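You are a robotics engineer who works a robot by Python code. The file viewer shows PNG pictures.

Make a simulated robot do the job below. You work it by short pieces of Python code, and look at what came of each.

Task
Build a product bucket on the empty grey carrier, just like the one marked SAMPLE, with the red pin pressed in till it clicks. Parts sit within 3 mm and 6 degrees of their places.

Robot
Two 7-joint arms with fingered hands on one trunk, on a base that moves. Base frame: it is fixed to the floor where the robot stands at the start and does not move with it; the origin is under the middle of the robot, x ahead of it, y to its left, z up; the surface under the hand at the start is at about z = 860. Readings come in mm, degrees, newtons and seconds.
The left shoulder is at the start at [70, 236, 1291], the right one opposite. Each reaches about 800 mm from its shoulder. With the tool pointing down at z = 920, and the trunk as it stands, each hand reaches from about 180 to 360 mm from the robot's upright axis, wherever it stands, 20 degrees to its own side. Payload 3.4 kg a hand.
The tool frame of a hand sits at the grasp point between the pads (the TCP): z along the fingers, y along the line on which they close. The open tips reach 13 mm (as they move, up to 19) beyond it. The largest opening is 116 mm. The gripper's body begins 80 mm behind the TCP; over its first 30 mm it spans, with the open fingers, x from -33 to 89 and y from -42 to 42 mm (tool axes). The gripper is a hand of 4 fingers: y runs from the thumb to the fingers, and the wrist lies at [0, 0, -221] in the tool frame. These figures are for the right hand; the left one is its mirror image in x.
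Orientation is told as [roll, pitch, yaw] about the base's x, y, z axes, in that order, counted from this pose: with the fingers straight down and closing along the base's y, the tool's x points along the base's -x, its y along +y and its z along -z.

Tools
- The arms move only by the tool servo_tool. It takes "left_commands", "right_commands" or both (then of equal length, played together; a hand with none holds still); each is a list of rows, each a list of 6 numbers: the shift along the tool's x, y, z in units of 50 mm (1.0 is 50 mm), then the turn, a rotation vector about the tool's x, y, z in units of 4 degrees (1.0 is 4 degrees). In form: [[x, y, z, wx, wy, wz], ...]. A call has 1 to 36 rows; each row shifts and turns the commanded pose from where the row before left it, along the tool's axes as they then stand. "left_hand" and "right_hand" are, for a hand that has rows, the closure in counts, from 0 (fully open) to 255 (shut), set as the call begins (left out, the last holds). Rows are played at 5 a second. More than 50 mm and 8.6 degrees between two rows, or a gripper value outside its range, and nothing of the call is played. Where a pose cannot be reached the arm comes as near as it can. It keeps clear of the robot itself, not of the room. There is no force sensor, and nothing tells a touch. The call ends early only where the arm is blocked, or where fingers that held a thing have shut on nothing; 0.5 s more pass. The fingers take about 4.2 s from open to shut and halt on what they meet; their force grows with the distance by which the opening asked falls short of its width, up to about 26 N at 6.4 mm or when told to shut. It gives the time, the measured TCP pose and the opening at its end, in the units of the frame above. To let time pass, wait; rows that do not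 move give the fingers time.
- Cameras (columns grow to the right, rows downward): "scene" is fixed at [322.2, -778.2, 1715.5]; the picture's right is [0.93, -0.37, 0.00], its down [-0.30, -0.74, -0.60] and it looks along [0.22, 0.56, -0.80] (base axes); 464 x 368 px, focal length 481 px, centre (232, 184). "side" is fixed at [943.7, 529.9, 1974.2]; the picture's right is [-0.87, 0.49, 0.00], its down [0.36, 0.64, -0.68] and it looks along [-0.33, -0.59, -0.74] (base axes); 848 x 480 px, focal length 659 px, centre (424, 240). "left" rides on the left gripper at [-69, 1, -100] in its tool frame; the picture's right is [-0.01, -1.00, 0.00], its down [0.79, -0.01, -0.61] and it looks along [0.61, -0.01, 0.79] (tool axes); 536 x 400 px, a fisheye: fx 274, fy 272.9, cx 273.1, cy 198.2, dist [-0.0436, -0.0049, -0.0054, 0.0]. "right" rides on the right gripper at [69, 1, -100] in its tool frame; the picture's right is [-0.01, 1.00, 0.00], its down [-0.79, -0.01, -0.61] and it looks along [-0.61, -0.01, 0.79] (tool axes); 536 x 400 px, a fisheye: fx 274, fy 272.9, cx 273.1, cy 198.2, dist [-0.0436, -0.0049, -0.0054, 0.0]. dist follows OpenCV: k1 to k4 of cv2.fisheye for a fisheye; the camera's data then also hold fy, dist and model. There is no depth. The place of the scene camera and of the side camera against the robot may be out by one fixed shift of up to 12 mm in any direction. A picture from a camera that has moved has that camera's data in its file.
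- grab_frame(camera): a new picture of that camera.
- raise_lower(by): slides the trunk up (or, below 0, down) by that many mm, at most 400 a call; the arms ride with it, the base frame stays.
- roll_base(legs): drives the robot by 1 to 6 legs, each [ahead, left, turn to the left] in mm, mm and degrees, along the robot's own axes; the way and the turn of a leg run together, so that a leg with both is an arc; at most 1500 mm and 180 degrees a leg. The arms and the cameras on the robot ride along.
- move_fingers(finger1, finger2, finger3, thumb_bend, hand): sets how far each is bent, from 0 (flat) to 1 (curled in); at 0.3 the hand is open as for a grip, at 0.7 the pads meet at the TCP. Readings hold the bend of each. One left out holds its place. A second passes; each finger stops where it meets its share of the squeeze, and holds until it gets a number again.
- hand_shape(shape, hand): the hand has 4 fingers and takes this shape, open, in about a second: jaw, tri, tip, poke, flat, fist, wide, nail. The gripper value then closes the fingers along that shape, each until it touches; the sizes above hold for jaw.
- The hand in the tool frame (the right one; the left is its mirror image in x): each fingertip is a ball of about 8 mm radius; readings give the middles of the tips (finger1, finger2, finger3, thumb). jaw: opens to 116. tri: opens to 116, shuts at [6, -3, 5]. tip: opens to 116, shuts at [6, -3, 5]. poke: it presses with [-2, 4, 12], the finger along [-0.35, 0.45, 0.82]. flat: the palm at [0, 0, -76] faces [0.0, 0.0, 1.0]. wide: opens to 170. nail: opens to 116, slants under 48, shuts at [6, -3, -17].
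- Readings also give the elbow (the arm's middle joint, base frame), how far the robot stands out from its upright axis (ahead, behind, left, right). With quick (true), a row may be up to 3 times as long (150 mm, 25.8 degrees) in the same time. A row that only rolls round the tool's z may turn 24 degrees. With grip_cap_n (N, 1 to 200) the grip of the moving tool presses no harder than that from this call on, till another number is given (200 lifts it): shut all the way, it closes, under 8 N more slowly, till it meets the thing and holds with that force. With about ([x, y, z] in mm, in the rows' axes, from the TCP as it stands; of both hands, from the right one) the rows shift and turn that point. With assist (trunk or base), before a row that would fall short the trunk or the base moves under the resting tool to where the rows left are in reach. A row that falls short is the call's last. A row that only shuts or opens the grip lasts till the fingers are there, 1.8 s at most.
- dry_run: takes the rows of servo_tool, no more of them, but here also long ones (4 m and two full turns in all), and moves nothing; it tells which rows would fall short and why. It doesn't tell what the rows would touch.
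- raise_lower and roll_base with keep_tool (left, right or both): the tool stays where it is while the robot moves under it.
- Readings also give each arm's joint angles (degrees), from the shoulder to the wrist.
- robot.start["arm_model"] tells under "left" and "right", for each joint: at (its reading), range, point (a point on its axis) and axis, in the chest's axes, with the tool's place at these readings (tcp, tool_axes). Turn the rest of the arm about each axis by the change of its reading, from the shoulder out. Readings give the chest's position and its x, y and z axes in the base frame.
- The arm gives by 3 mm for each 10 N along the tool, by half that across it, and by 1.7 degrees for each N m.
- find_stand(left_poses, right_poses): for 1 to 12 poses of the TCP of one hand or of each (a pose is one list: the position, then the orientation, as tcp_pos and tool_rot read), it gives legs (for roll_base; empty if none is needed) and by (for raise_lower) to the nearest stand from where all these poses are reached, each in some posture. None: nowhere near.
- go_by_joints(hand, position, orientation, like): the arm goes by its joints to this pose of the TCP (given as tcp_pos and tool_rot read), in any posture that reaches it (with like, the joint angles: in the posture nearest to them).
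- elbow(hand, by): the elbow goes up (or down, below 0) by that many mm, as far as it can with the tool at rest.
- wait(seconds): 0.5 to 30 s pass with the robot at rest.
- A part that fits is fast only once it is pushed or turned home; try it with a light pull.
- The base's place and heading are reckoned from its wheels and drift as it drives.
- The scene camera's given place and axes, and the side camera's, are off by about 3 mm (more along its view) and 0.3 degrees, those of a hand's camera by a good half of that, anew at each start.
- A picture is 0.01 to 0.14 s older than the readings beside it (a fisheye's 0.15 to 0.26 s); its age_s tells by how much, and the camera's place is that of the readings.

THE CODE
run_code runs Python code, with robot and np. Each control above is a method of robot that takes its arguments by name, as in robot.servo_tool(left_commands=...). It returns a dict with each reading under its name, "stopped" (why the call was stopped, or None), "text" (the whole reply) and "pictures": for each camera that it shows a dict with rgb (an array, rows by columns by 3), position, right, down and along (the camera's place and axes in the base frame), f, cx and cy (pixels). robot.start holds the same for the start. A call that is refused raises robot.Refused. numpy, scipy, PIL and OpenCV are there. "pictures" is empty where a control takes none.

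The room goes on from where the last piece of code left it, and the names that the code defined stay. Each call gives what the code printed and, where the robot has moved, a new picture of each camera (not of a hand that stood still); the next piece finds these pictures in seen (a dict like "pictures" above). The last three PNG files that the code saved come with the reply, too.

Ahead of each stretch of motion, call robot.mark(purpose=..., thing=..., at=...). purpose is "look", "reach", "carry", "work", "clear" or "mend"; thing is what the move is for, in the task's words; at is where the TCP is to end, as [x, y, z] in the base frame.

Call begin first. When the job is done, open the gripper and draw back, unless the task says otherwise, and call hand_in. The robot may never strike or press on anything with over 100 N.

Request:
begin()

```text
The code runs in /workdir/runs/start0.
time_s: 0.0
left_tcp_pos: [404.8, -71.2, 1111.9]
left_tool_rot: [0.1, 0.0, 0.0]
left_grip_width: 115.6
left_shape: jaw
left_bend: [0.3, 0.3, 0.3, 0.3]
left_fingertips: [[-18.4, 66.8, 5.2], [19.1, 65.6, 5.3], [18.7, -65.9, 4.6], [-18.9, -65.9, 5.2]]
left_joint angles: [85.8, 3.3, -78.2, 88.4, -94.7, 101.3, -5.8]
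left_elbow: [345.2, 227.0, 1277.8]
right_tcp_pos: [292.9, -373.8, 1191.9]
right_tool_rot: [0.1, 0.1, 0.1]
right_grip_width: 115.9
right_shape: jaw
right_bend: [0.3, 0.3, 0.3, 0.3]
right_fingertips: [[18.8, 66.3, 4.3], [-19.3, 65.8, 5.0], [-18.3, -66.3, 4.9], [18.5, -65.8, 4.8]]
right_joint angles: [49.4, 113.4, -29.4, 132.4, -63.9, 95.6, 118.5]
right_elbow: [15.3, -492.4, 1372.0]
trunk travel left (down, up): [-798.0, 142.0]
robot x, y, heading: [-3.2, 1.9, -0.2]
stands out: [501.0, 263.0, 293.0, 569.0]
chest position: [2.3, -1.6, 1291.1]
chest axes: [[1.0, 0.0, -0.002], [0.0, 1.0, 0.0017], [0.002, -0.0017, 1.0]]
at 0 s; pictures: scene, right, left, side
```

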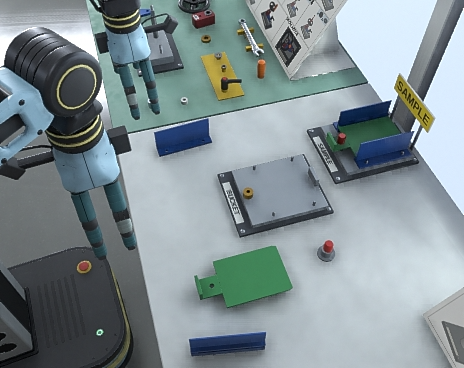

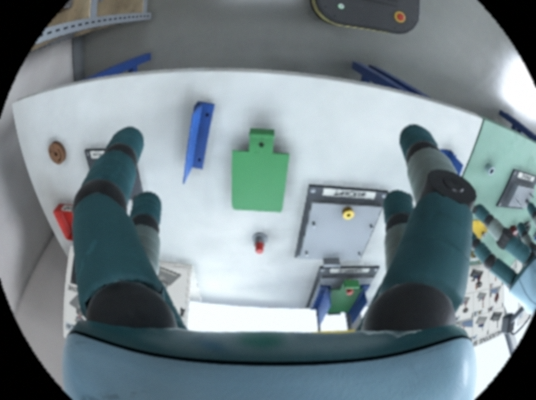

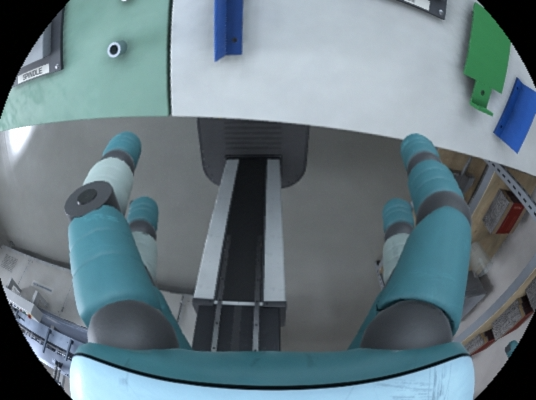

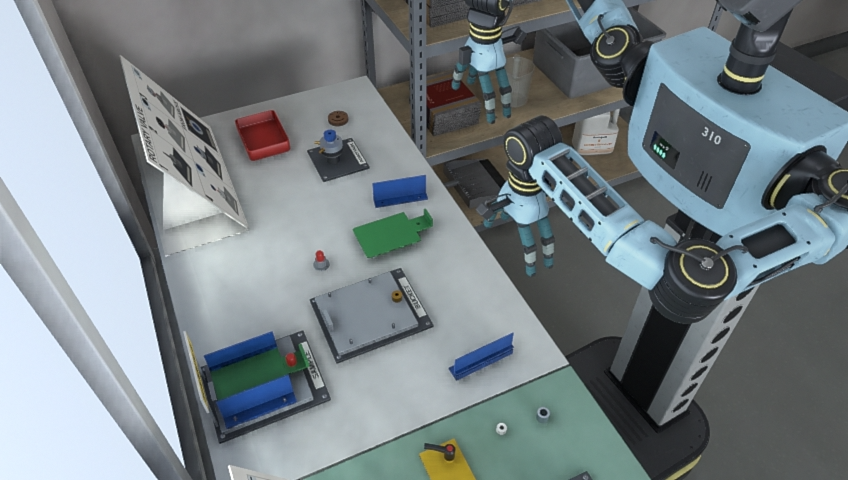

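```python
import numpy as np, cv2
from PIL import Image
S=robot.start
print(S.keys())
for k,v in S['pictures'].items():
    print(k,{a:(b if a!='rgb' else b.shape) for a,b in v.items()})
print(S['arm_model'])
def crop(p,box,sc,name):
    im=p['rgb'] if isinstance(p,dict) else p
    x0,y0,x1,y1=box
    c=cv2.resize(np.ascontiguousarray(im[y0:y1,x0:x1]),None,fx=sc,fy=sc,interpolation=cv2.INTER_CUBIC)
    Image.fromarray(c).save(name)
crop(S['pictures']['scene'],(290,70,440,200),7,'a.png')
crop(S['pictures']['side'],(175,310,345,455),6,'b.png')
crop(S['pictures']['side'],(295,160,455,375),5,'c.png')
```

```text
dict_keys(['stopped', 'text', 'time_s', 'left_tcp_pos', 'left_tool_rot', 'left_grip_width', 'left_shape', 'left_bend', 'left_fingertips', 'left_joint angles', 'left_elbow', 'right_tcp_pos', 'right_tool_rot', 'right_grip_width', 'right_shape', 'right_bend', 'right_fingertips', 'right_joint angles', 'right_elbow', 'trunk travel left (down, up)', 'robot x, y, heading', 'stands out', 'chest position', 'chest axes', 'pictures', 'arm_model'])
scene {'position': array([ 322.2, -778.2, 1715.5]), 'right': array([ 0.9282, -0.372 ,  0.    ]), 'down': array([-0.297 , -0.741 , -0.6023]), 'along': array([ 0.2241,  0.5591, -0.7983]), 'f': 480.9, 'cx': 232.0, 'cy': 184.0, 'age_s': 0.108, 'rgb': (368, 464, 3)}
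right {'position': array([ 224.3, -372.9, 1290.7]), 'right': array([8.2e-03, 1.0e+00, 6.0e-04]), 'down': array([ 0.7956, -0.0069,  0.6058]), 'along': array([ 0.6058, -0.0045, -0.7956]), 'f': 274.0, 'cx': 273.1, 'cy': 198.2, 'fy': 272.9, 'dist': array([-0.0436, -0.0049, -0.0054,  0.    ]), 'model': 'fisheye', 'age_s': 0.198, 'rgb': (400, 536, 3)}
left {'position': array([ 473.6,  -70.9, 1211.2]), 'right': array([ 9.6e-03, -1.0e+00, -6.0e-04]), 'down': array([-0.7948, -0.0081,  0.6068]), 'along': array([-0.6068, -0.0053, -0.7948]), 'f': 274.0, 'cx': 273.1, 'cy': 198.2, 'fy': 272.9, 'dist': array([-0.0436, -0.0049, -0.0054,  0.    ]), 'model': 'fisheye', 'age_s': 0.201, 'rgb': (400, 536, 3)}
side {'position': array([ 943.7,  529.9, 1974.2]), 'right': array([-0.87  ,  0.4931,  0.    ]), 'down': array([ 0.3625,  0.6396, -0.6778]), 'along': array([-0.3342, -0.5897, -0.7352]), 'f': 659.4, 'cx': 424.0, 'cy': 240.0, 'age_s': 0.111, 'rgb': (480, 848, 3)}
{'left': {'at': [85.8, 3.31, -78.21, 88.38, -94.67, 101.34, -5.82], 'range': [[-66.0, 170.0], [-23.0, 147.0], [-147.0, 147.0], [2.0, 144.0], [-164.0, 164.0], [-115.0, 115.0], [-172.0, 172.0]], 'point': [[67.5, 171.3, -0.1], [67.5, 238.2, -0.2], [149.2, 243.0, -6.0], [341.8, 226.0, -13.9], [379.9, 133.8, 3.2], [400.4, -67.4, 44.4], [400.6, -67.6, -10.6]], 'axis': [[0.0, -1.0, 0.0017], [0.0713, 0.0017, 0.9975], [-0.9958, -0.0577, 0.0713], [-0.058, -0.2055, -0.9769], [-0.0991, 0.9749, -0.1992], [0.9948, 0.1017, 0.0029], [-0.0031, 0.0023, 1.0]], 'slides': [False, False, False, False, False, False, False], 'tcp': [401.1, -68.0, -177.1], 'tool_axes': [[-1.0, -0.0003, -0.0031], [-0.0003, 1.0, -0.0023], [0.0031, -0.0023, -1.0]]}, 'right': {'at': [49.38, 113.39, -29.42, 132.41, -63.9, 95.56, 118.45], 'range': [[-66.0, 170.0], [-23.0, 147.0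], [-147.0, 147.0], [2.0, 144.0], [-164.0, 164.0], [-115.0, 115.0], [-172.0, 172.0]], 'point': [[67.5, -167.0, 0.5], [67.5, -233.9, 0.6], [42.7, -309.2, 21.9], [11.0, -490.4, 82.1], [107.1, -467.4, 104.3], [287.5, -369.4, 124.6], [287.7, -369.5, 69.6]], 'axis': [[0.0, -1.0, 0.0017], [-0.6495, -0.0013, -0.7604], [-0.3018, -0.9174, 0.2593], [-0.2889, 0.3473, 0.8921], [0.8744, 0.4752, 0.0982], [-0.4772, 0.8788, -0.0035], [0.0029, -0.0024, -1.0]], 'slides': [False, False, False, False, False, False, False], 'tcp': [288.1, -369.9, -96.8], 'tool_axes': [[-1.0, -0.0009, -0.0029], [-0.0009, 1.0, -0.0024], [0.0029, -0.0024, -1.0]]}}
at 0 s; pictures: a.png, b.png, c.png
```

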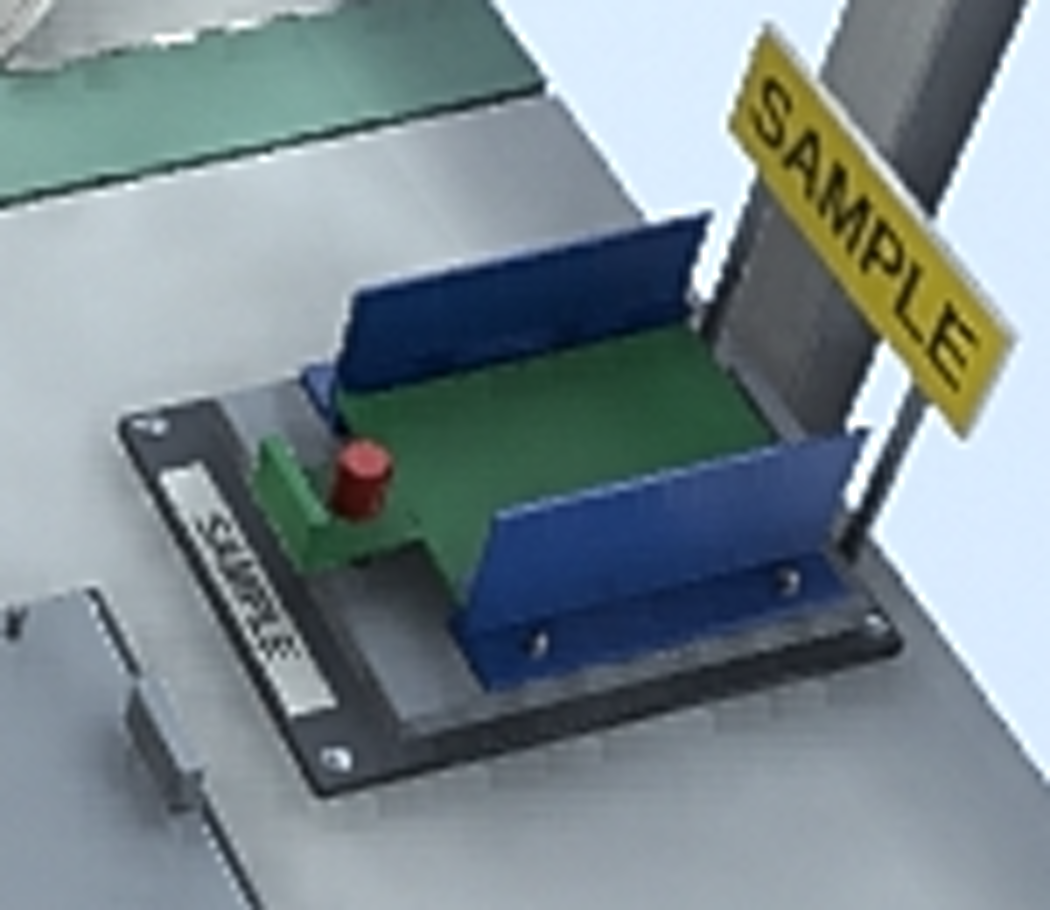

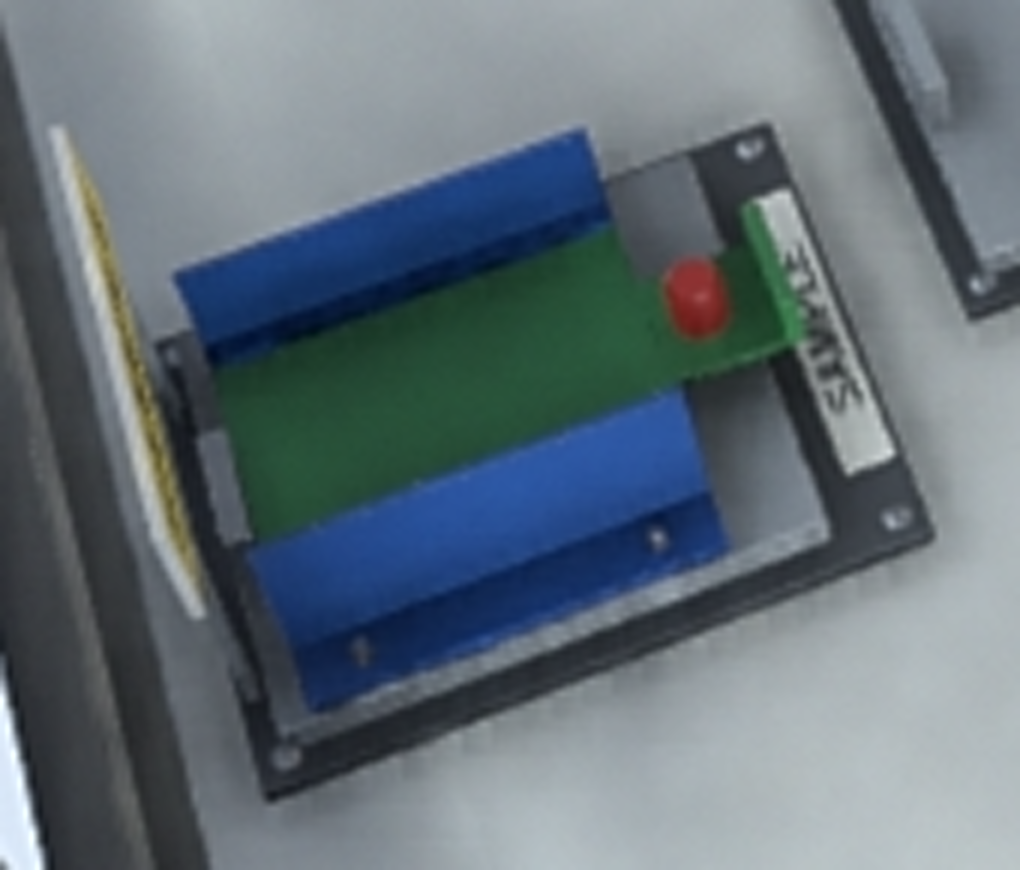

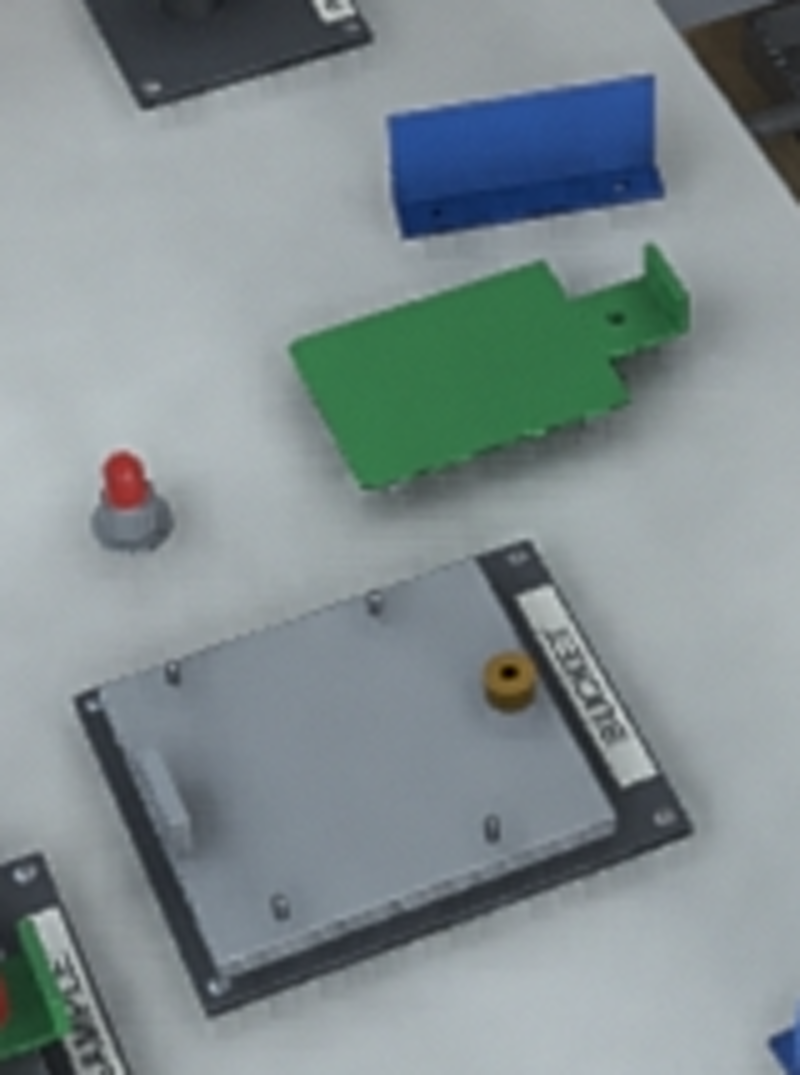

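```python
def grab(cam,n=6):
    ps=[]
    for i in range(n):
        r=robot.grab_frame(camera=cam)
        ps.append(r['pictures'][cam])
    p=dict(ps[-1]); 
    p['avg']=np.mean([q['rgb'].astype(float) for q in ps],0)
    p['sd']=np.std([q['rgb'].astype(float) for q in ps],0).mean()
    p['rgb']=np.clip(p['avg']+.5,0,255).astype(np.uint8)
    return p
P0={c:grab(c,8) for c in ['scene','side','right','left']}
print({c:P0[c]['sd'] for c in P0})
for c in P0: print(c,P0[c]['position'],P0[c]['along'])
crop(P0['scene'],(180,235,350,365),6,'a.png')
crop(P0['scene'],(145,105,345,245),5,'b.png')
crop(P0['right'],(165,90,405,335),4,'c.png')
```

```text
{'scene': np.float64(0.713772546564016), 'side': np.float64(0.6881985289704504), 'right': np.float64(5.173948661953818), 'left': np.float64(4.790675013134605)}
scene [ 322.2 -778.2 1715.5] [ 0.2241  0.5591 -0.7983]
side [ 943.7  529.9 1974.2] [-0.3342 -0.5897 -0.7352]
right [ 224.3 -372.9 1290.7] [ 0.6058 -0.0045 -0.7956]
left [ 473.6  -70.9 1211.2] [-0.6068 -0.0053 -0.7948]
at 0 s; pictures: a.png, b.png, c.png
```

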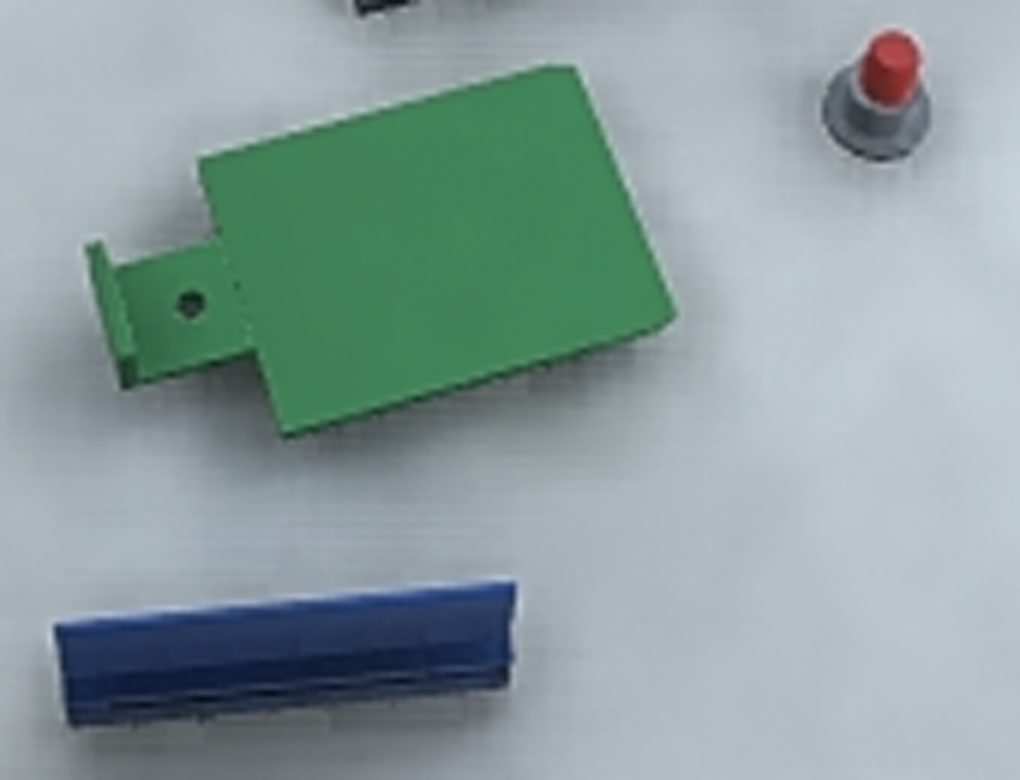

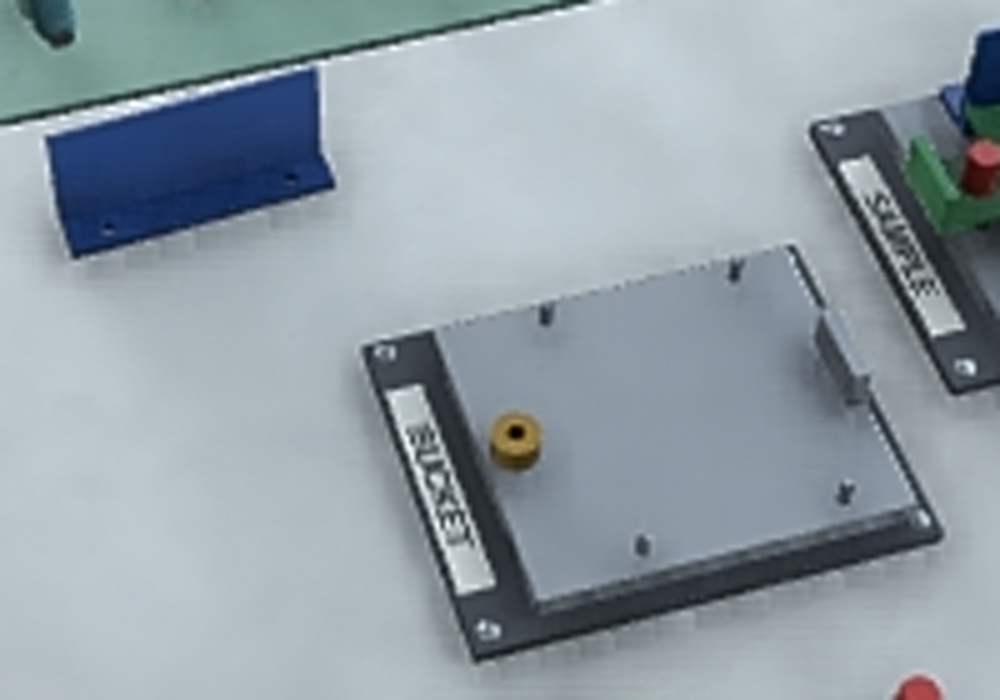

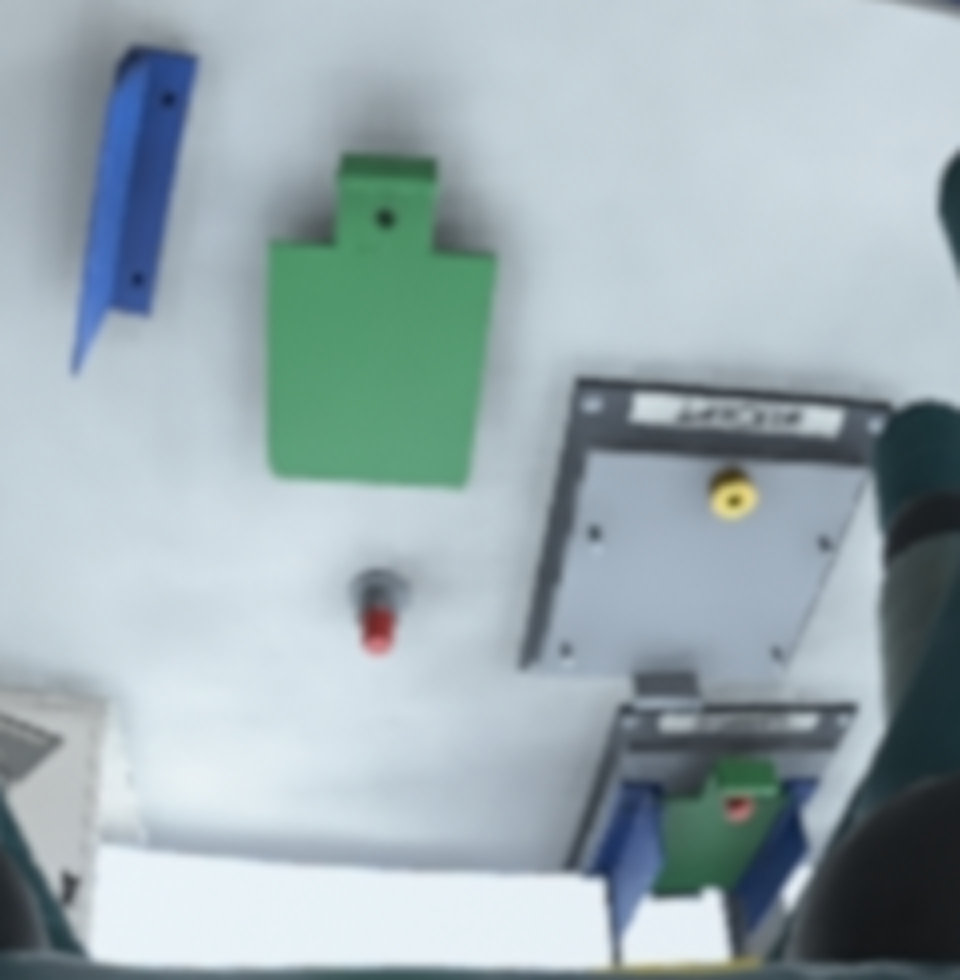

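```python
from scipy.spatial.transform import Rotation as Rot
from scipy.optimize import least_squares
def camR(p): return np.array([p['right'],p['down'],p['along']],float)
def proj(p,X):
    X=np.atleast_2d(np.array(X,float))
    c=(X-np.array(p['position']))@camR(p).T
    if p.get('model')=='fisheye':
        r=np.hypot(c[:,0],c[:,1]); th=np.arctan2(r,c[:,2]); k=p['dist']
        td=th*(1+k[0]*th**2+k[1]*th**4+k[2]*th**6+k[3]*th**8)
        s=td/np.maximum(r,1e-9)
        return np.stack([p['f']*c[:,0]*s+p['cx'],p['fy']*c[:,1]*s+p['cy']],1)
    return np.stack([p['f']*c[:,0]/c[:,2]+p['cx'],p['f']*c[:,1]/c[:,2]+p['cy']],1)
def ray(p,uv):
    u,v=uv
    if p.get('model')=='fisheye':
        x=(u-p['cx'])/p['f']; y=(v-p['cy'])/p['fy']; td=np.hypot(x,y); k=p['dist']; th=td
        for i in range(30):
            th=th-(th*(1+k[0]*th**2+k[1]*th**4+k[2]*th**6)-td)/(1+3*k[0]*th**2+5*k[1]*th**4+7*k[2]*th**6)
        d=np.array([x/td*np.sin(th),y/td*np.sin(th),np.cos(th)])
    else:
        d=np.array([(u-p['cx'])/p['f'],(v-p['cy'])/p['f'],1.])
    d=camR(p).T@d
    return np.array(p['position'],float),d/np.linalg.norm(d)
def onz(p,uv,z):
    o,d=ray(p,uv); return o+d*(z-o[2])/d[2]
def tri(obs):
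    A=np.zeros((3,3)); b=np.zeros(3)
    for p,uv in obs:
        o,d=ray(p,uv); M=np.eye(3)-np.outer(d,d); A+=M; b+=M@o
    X=np.linalg.solve(A,b)
    return X,[np.round(proj(p,X)[0]-uv,2) for p,uv in obs]
def zoom(p,box,sc,name,gamma=1.0,grid=10,marks=None,lines=None,stretch=False):
    im=p['avg'] if 'avg' in p else p['rgb'].astype(float)
    x0,y0,x1,y1=box
    c=im[y0:y1,x0:x1]/255.
    if stretch: c=(c-c.min())/(np.percentile(c,99.5)-c.min())
    c=np.clip(c,0,1)**gamma
    c=cv2.resize(np.ascontiguousarray(c),None,fx=sc,fy=sc,interpolation=cv2.INTER_CUBIC)
    c=np.ascontiguousarray(np.clip(c*255,0,255).astype(np.uint8))
    f=lambda u,v:((u-x0+.5)*sc-.5,(v-y0+.5)*sc-.5)
    if grid:
        for u in range((x0//grid+1)*grid,x1,grid):
            a=int(round(f(u,0)[0])); cv2.line(c,(a,0),(a,8),(255,255,0),1); cv2.putText(c,str(u),(a-12,20),0,.4,(255,0,255),1)
        for v in range((y0//grid+1)*grid,y1,grid):
            a=int(round(f(0,v)[1])); cv2.line(c,(0,a),(8,a),(255,255,0),1); cv2.putText(c,str(v),(10,a+4),0,.4,(255,0,255),1)
    if marks is not None:
        for u,v in marks:
            a,b=f(u,v); cv2.circle(c,(int(a*16),int(b*16)),40,(255,255,0),1,cv2.LINE_AA,4)
    if lines is not None:
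        for L in lines:
            pts=np.array([f(u,v) for u,v in L])
            cv2.polylines(c,[np.round(pts*16).astype(np.int32)],False,(255,200,0),1,cv2.LINE_AA,4)
    if name: Image.fromarray(c).save(name)
    return c
np.set_printoptions(precision=2,suppress=True,linewidth=150)
zoom(P0['scene'],(182,322,274,364),12,'a.png',.6)
zoom(P0['side'],(440,325,525,388),12,'b.png',.7)
zoom(P0['left'],(190,0,270,75),12,'c.png',.7)
```

```text
at 0 s; pictures: a.png, b.png, c.png
```

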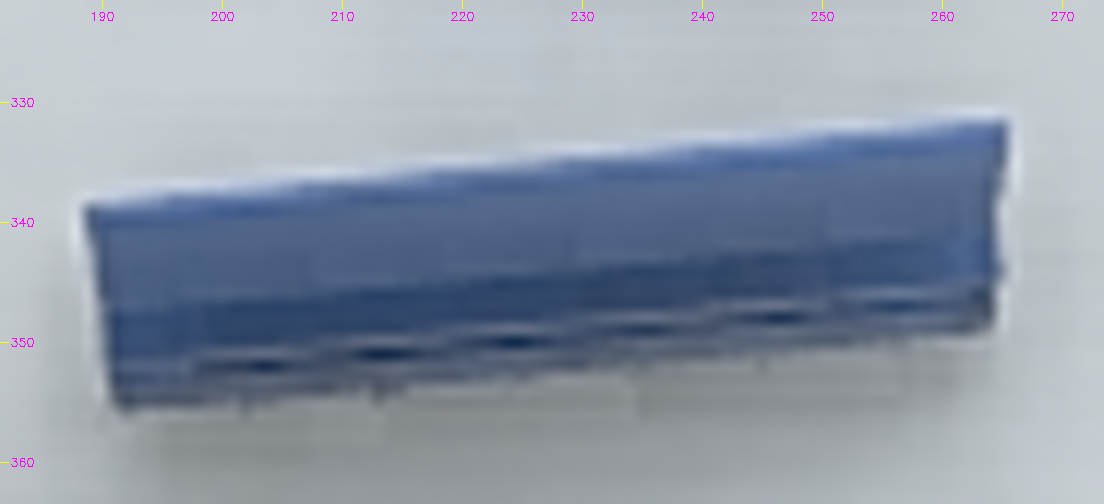

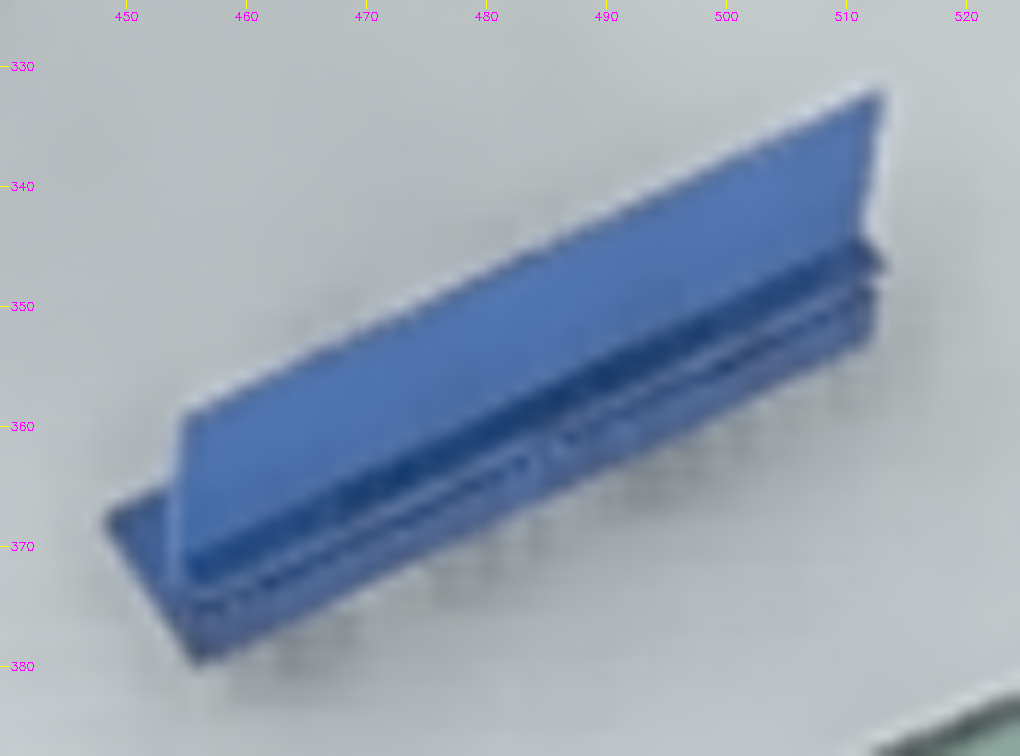

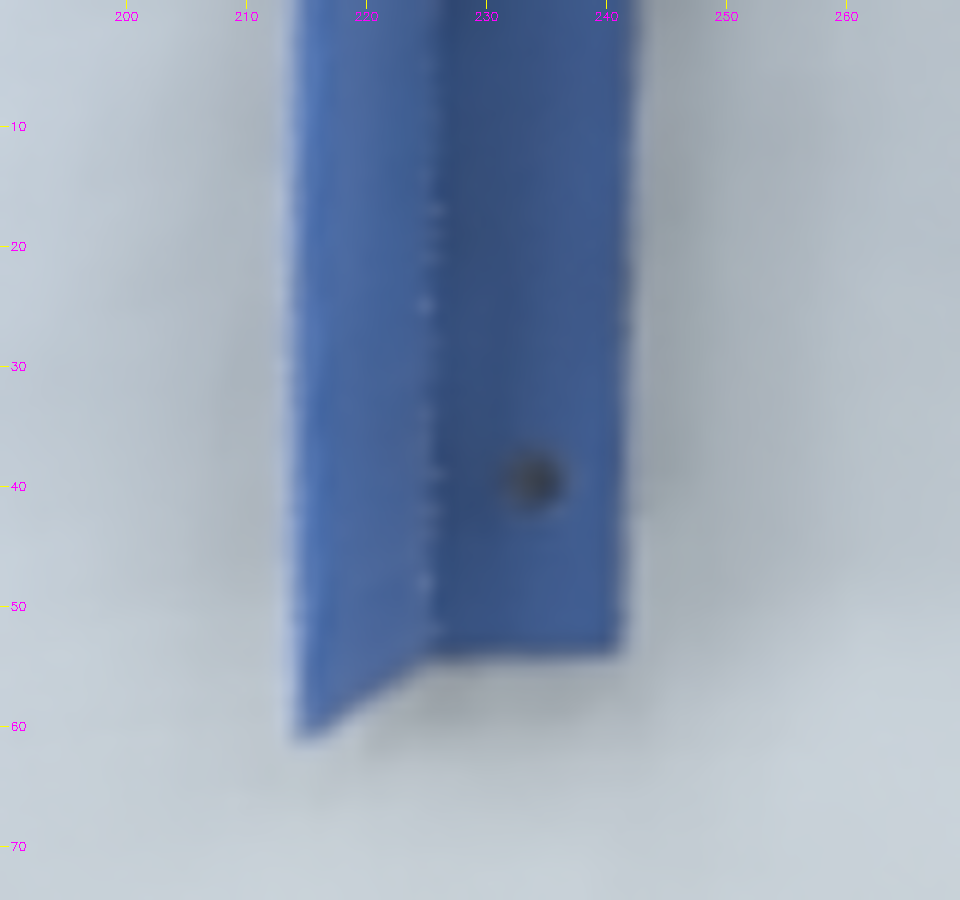

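```python
zoom(P0['scene'],(212,148,340,242),9,'a.png',.9)
zoom(P0['side'],(305,263,438,368),9,'b.png',.9)
zoom(P0['right'],(288,178,396,275),10,'c.png',.9)
```

```text
at 0 s; pictures: a.png, b.png, c.png
```

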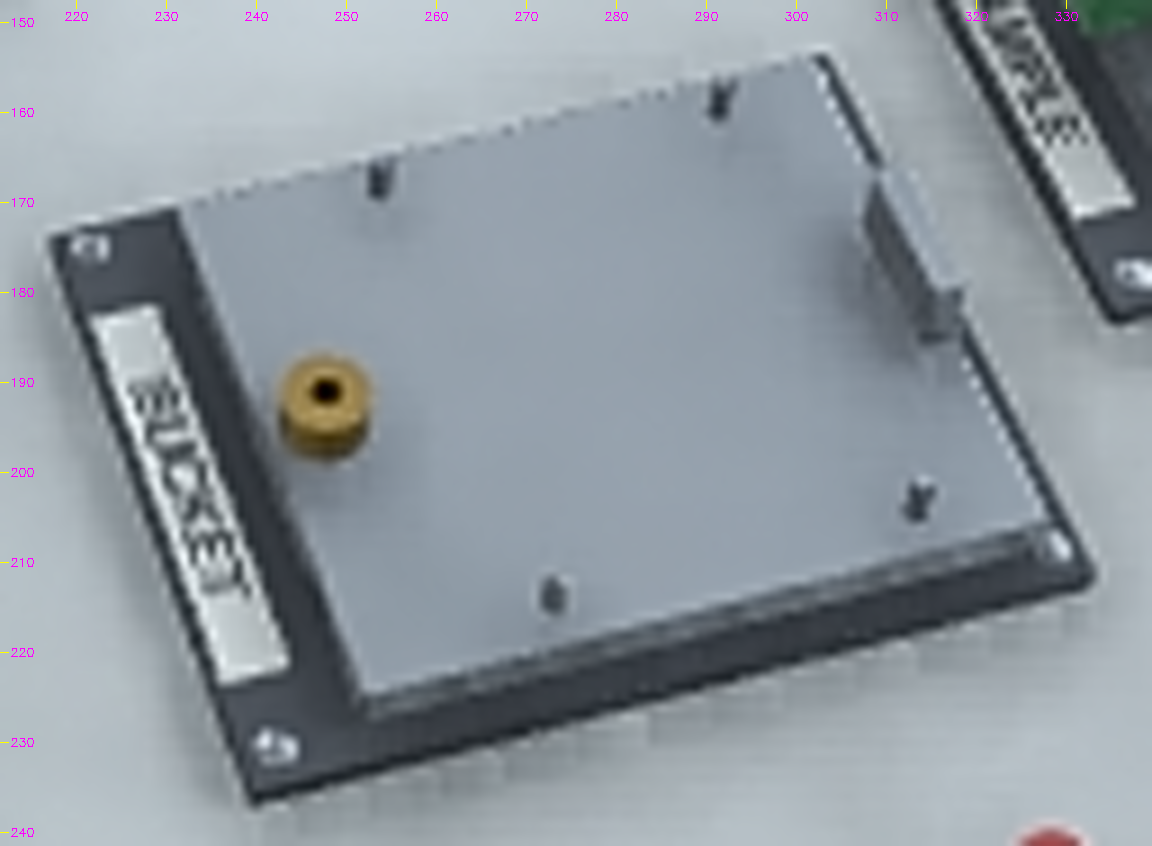

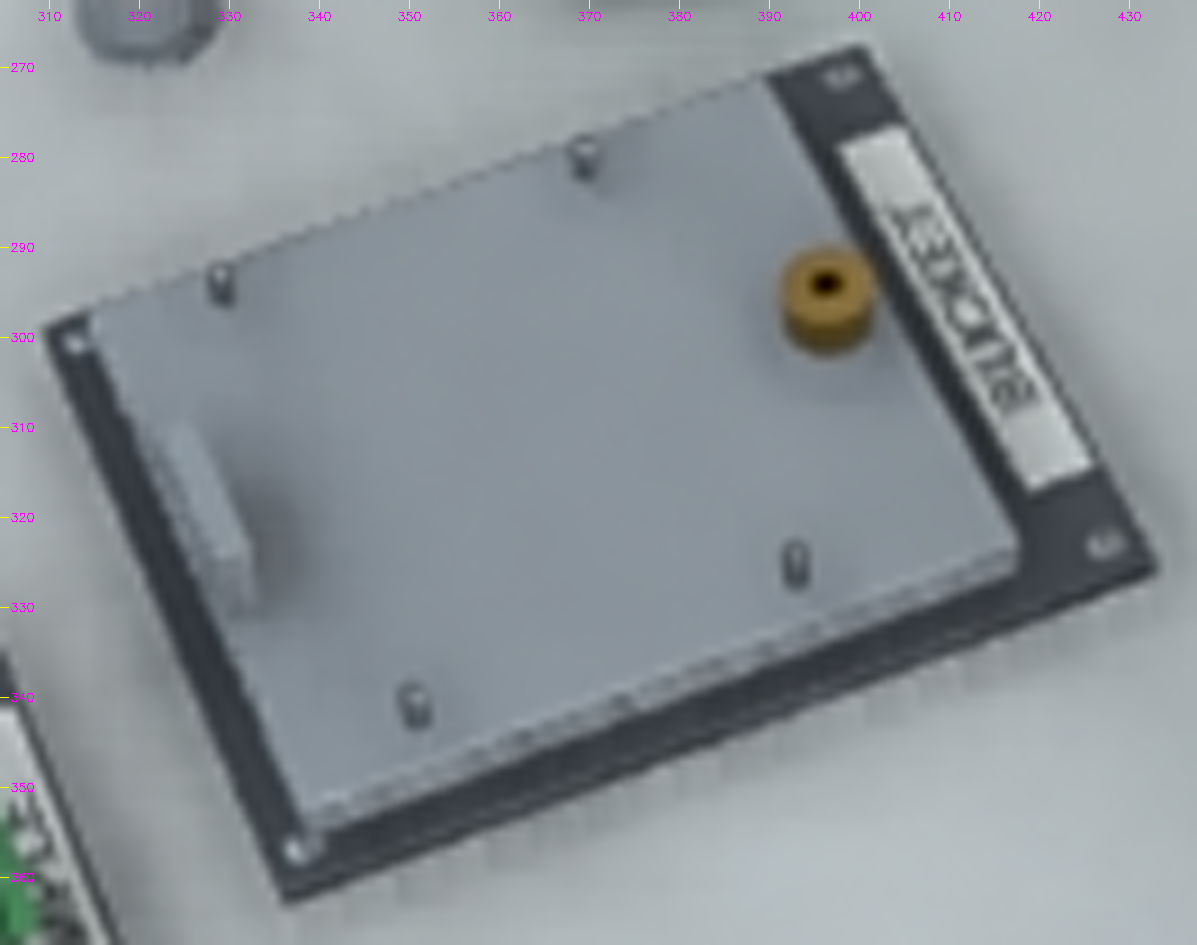

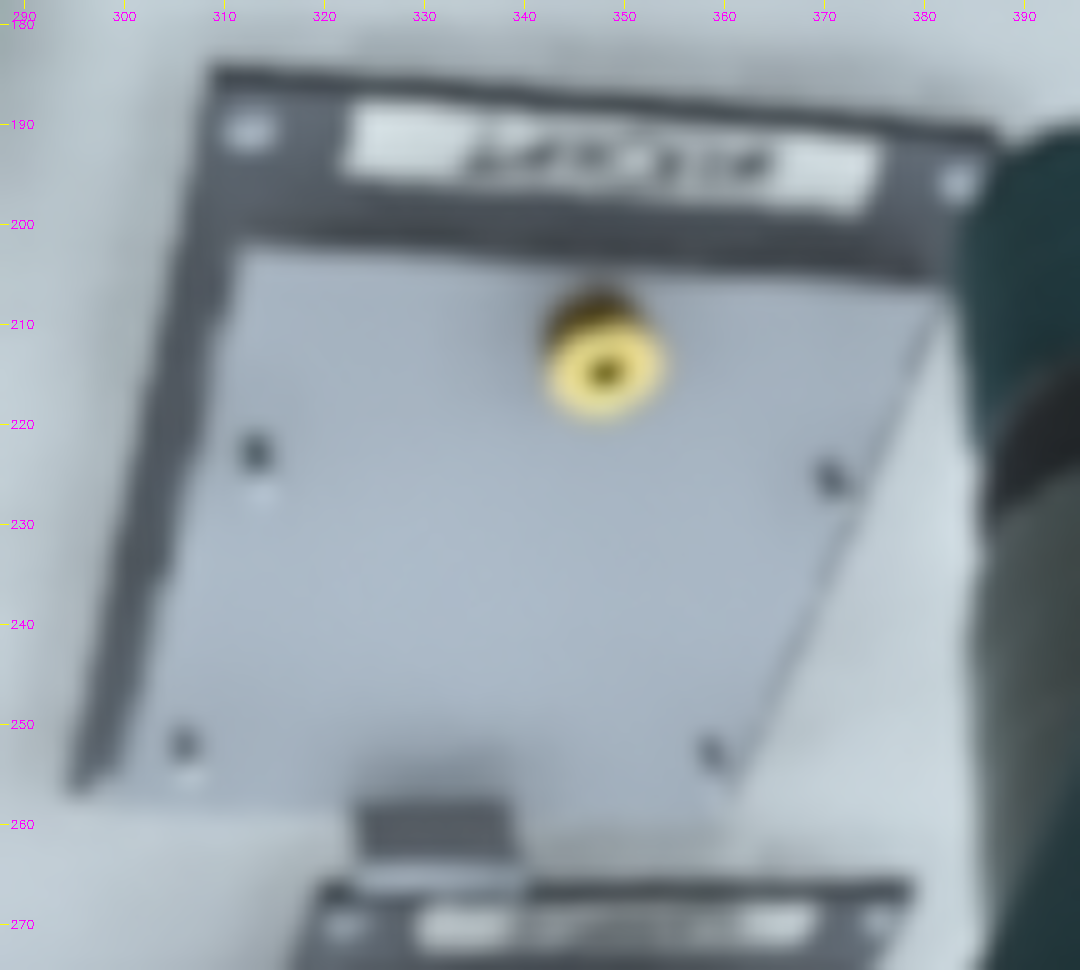

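```python
zoom(P0['scene'],(186,232,342,314),7,'a.png',.9)
zoom(P0['side'],(345,168,440,266),10,'b.png',.7)
zoom(P0['right'],(176,95,296,218),8,'c.png',.8)
```

```text
at 0 s; pictures: a.png, b.png, c.png
```

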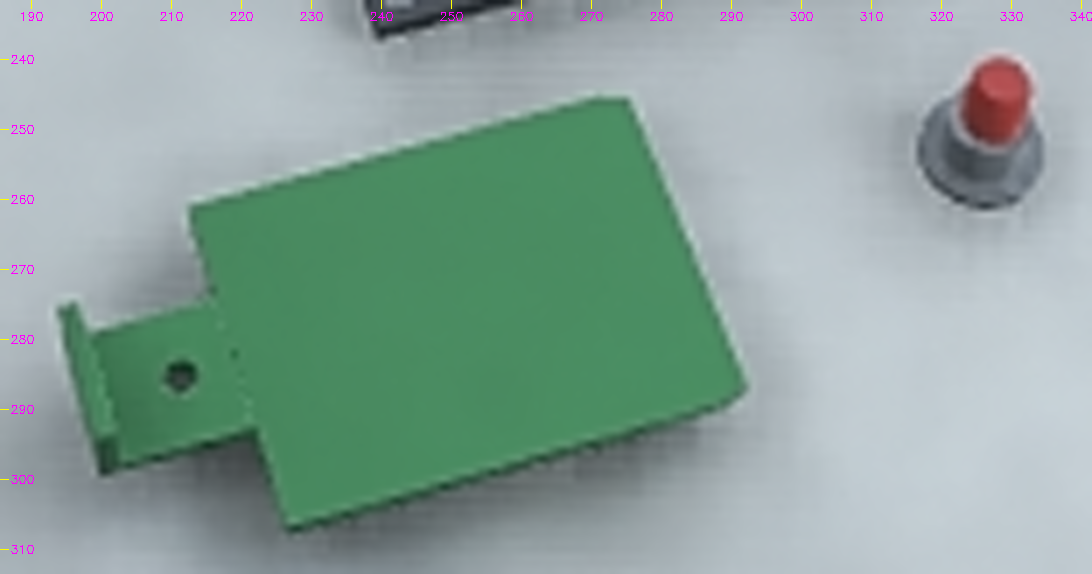

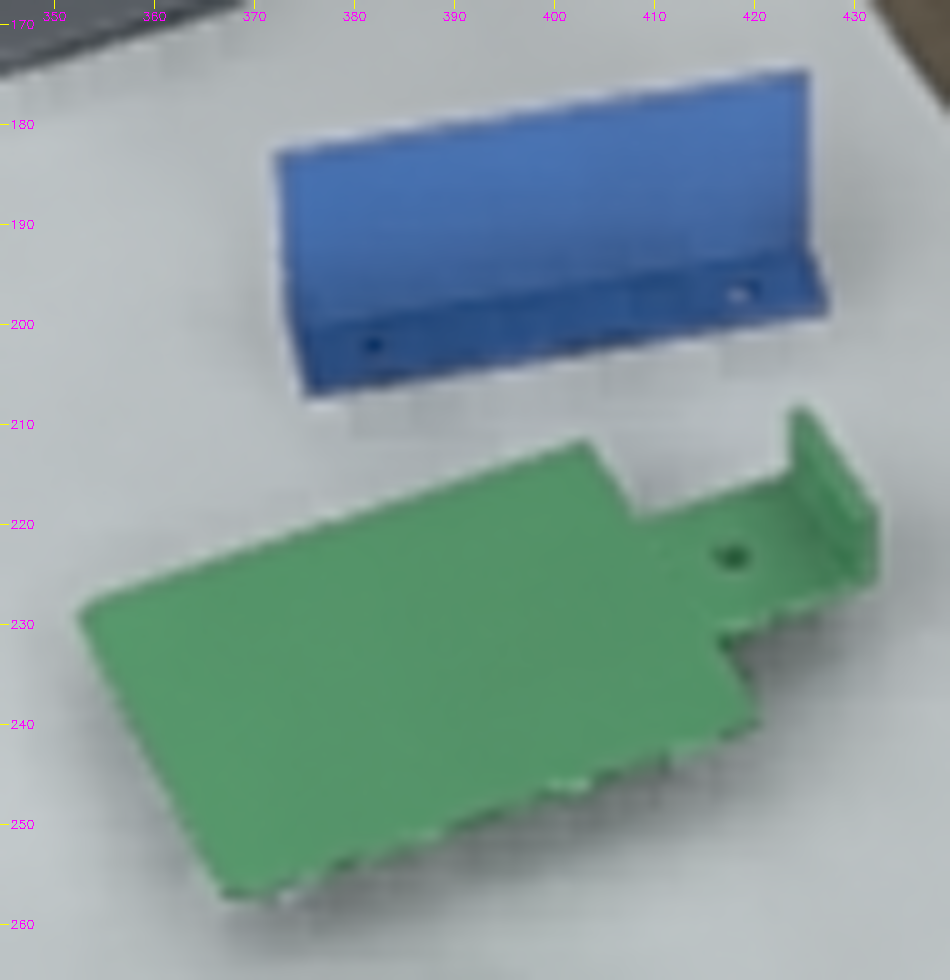

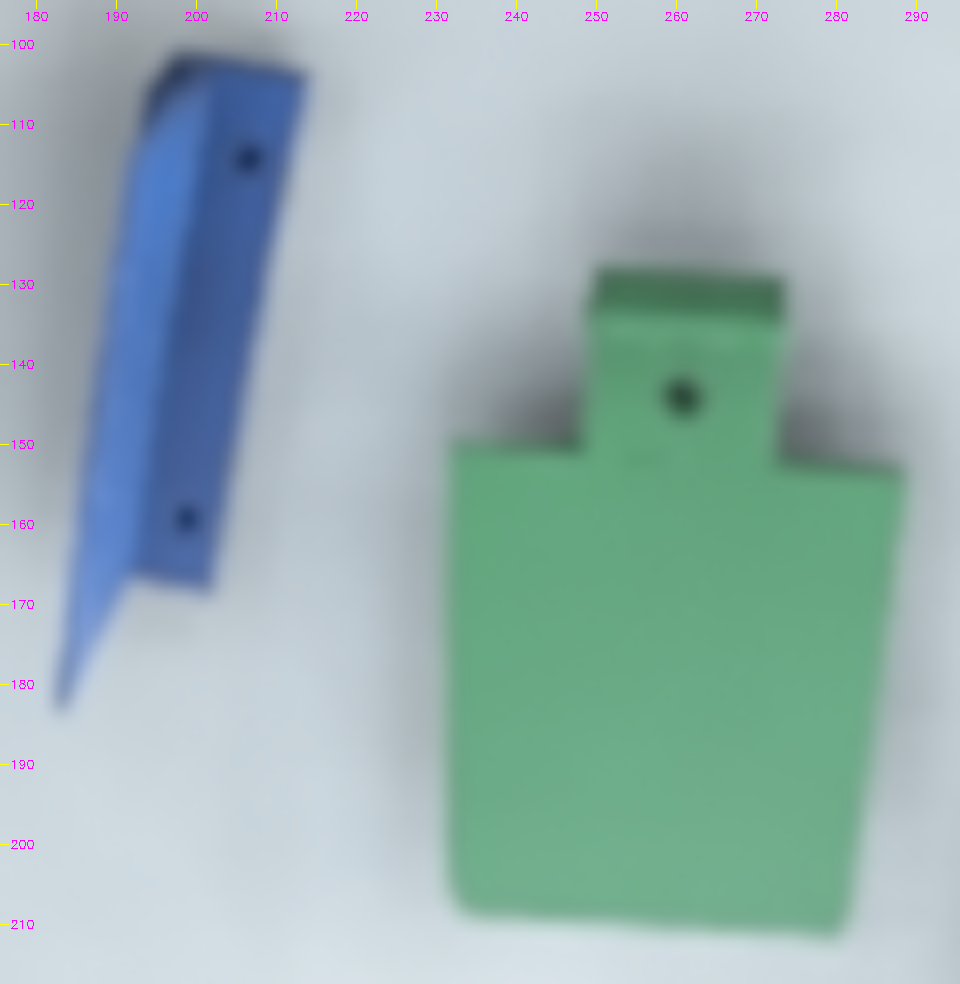

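```python
zoom(P0['scene'],(148,112,218,162),14,'a.png',.55)
a=zoom(P0['scene'],(311,234,343,268),12,None,.9);b=zoom(P0['side'],(305,243,337,277),12,None,.9);c=zoom(P0['right'],(244,226,276,260),12,None,.9)
Image.fromarray(np.hstack([a,b,c])).save('b.png')
zoom(P0['left'],(400,0,536,160),7,'c.png',.7)
```

```text
at 0 s; pictures: a.png, b.png, c.png
```

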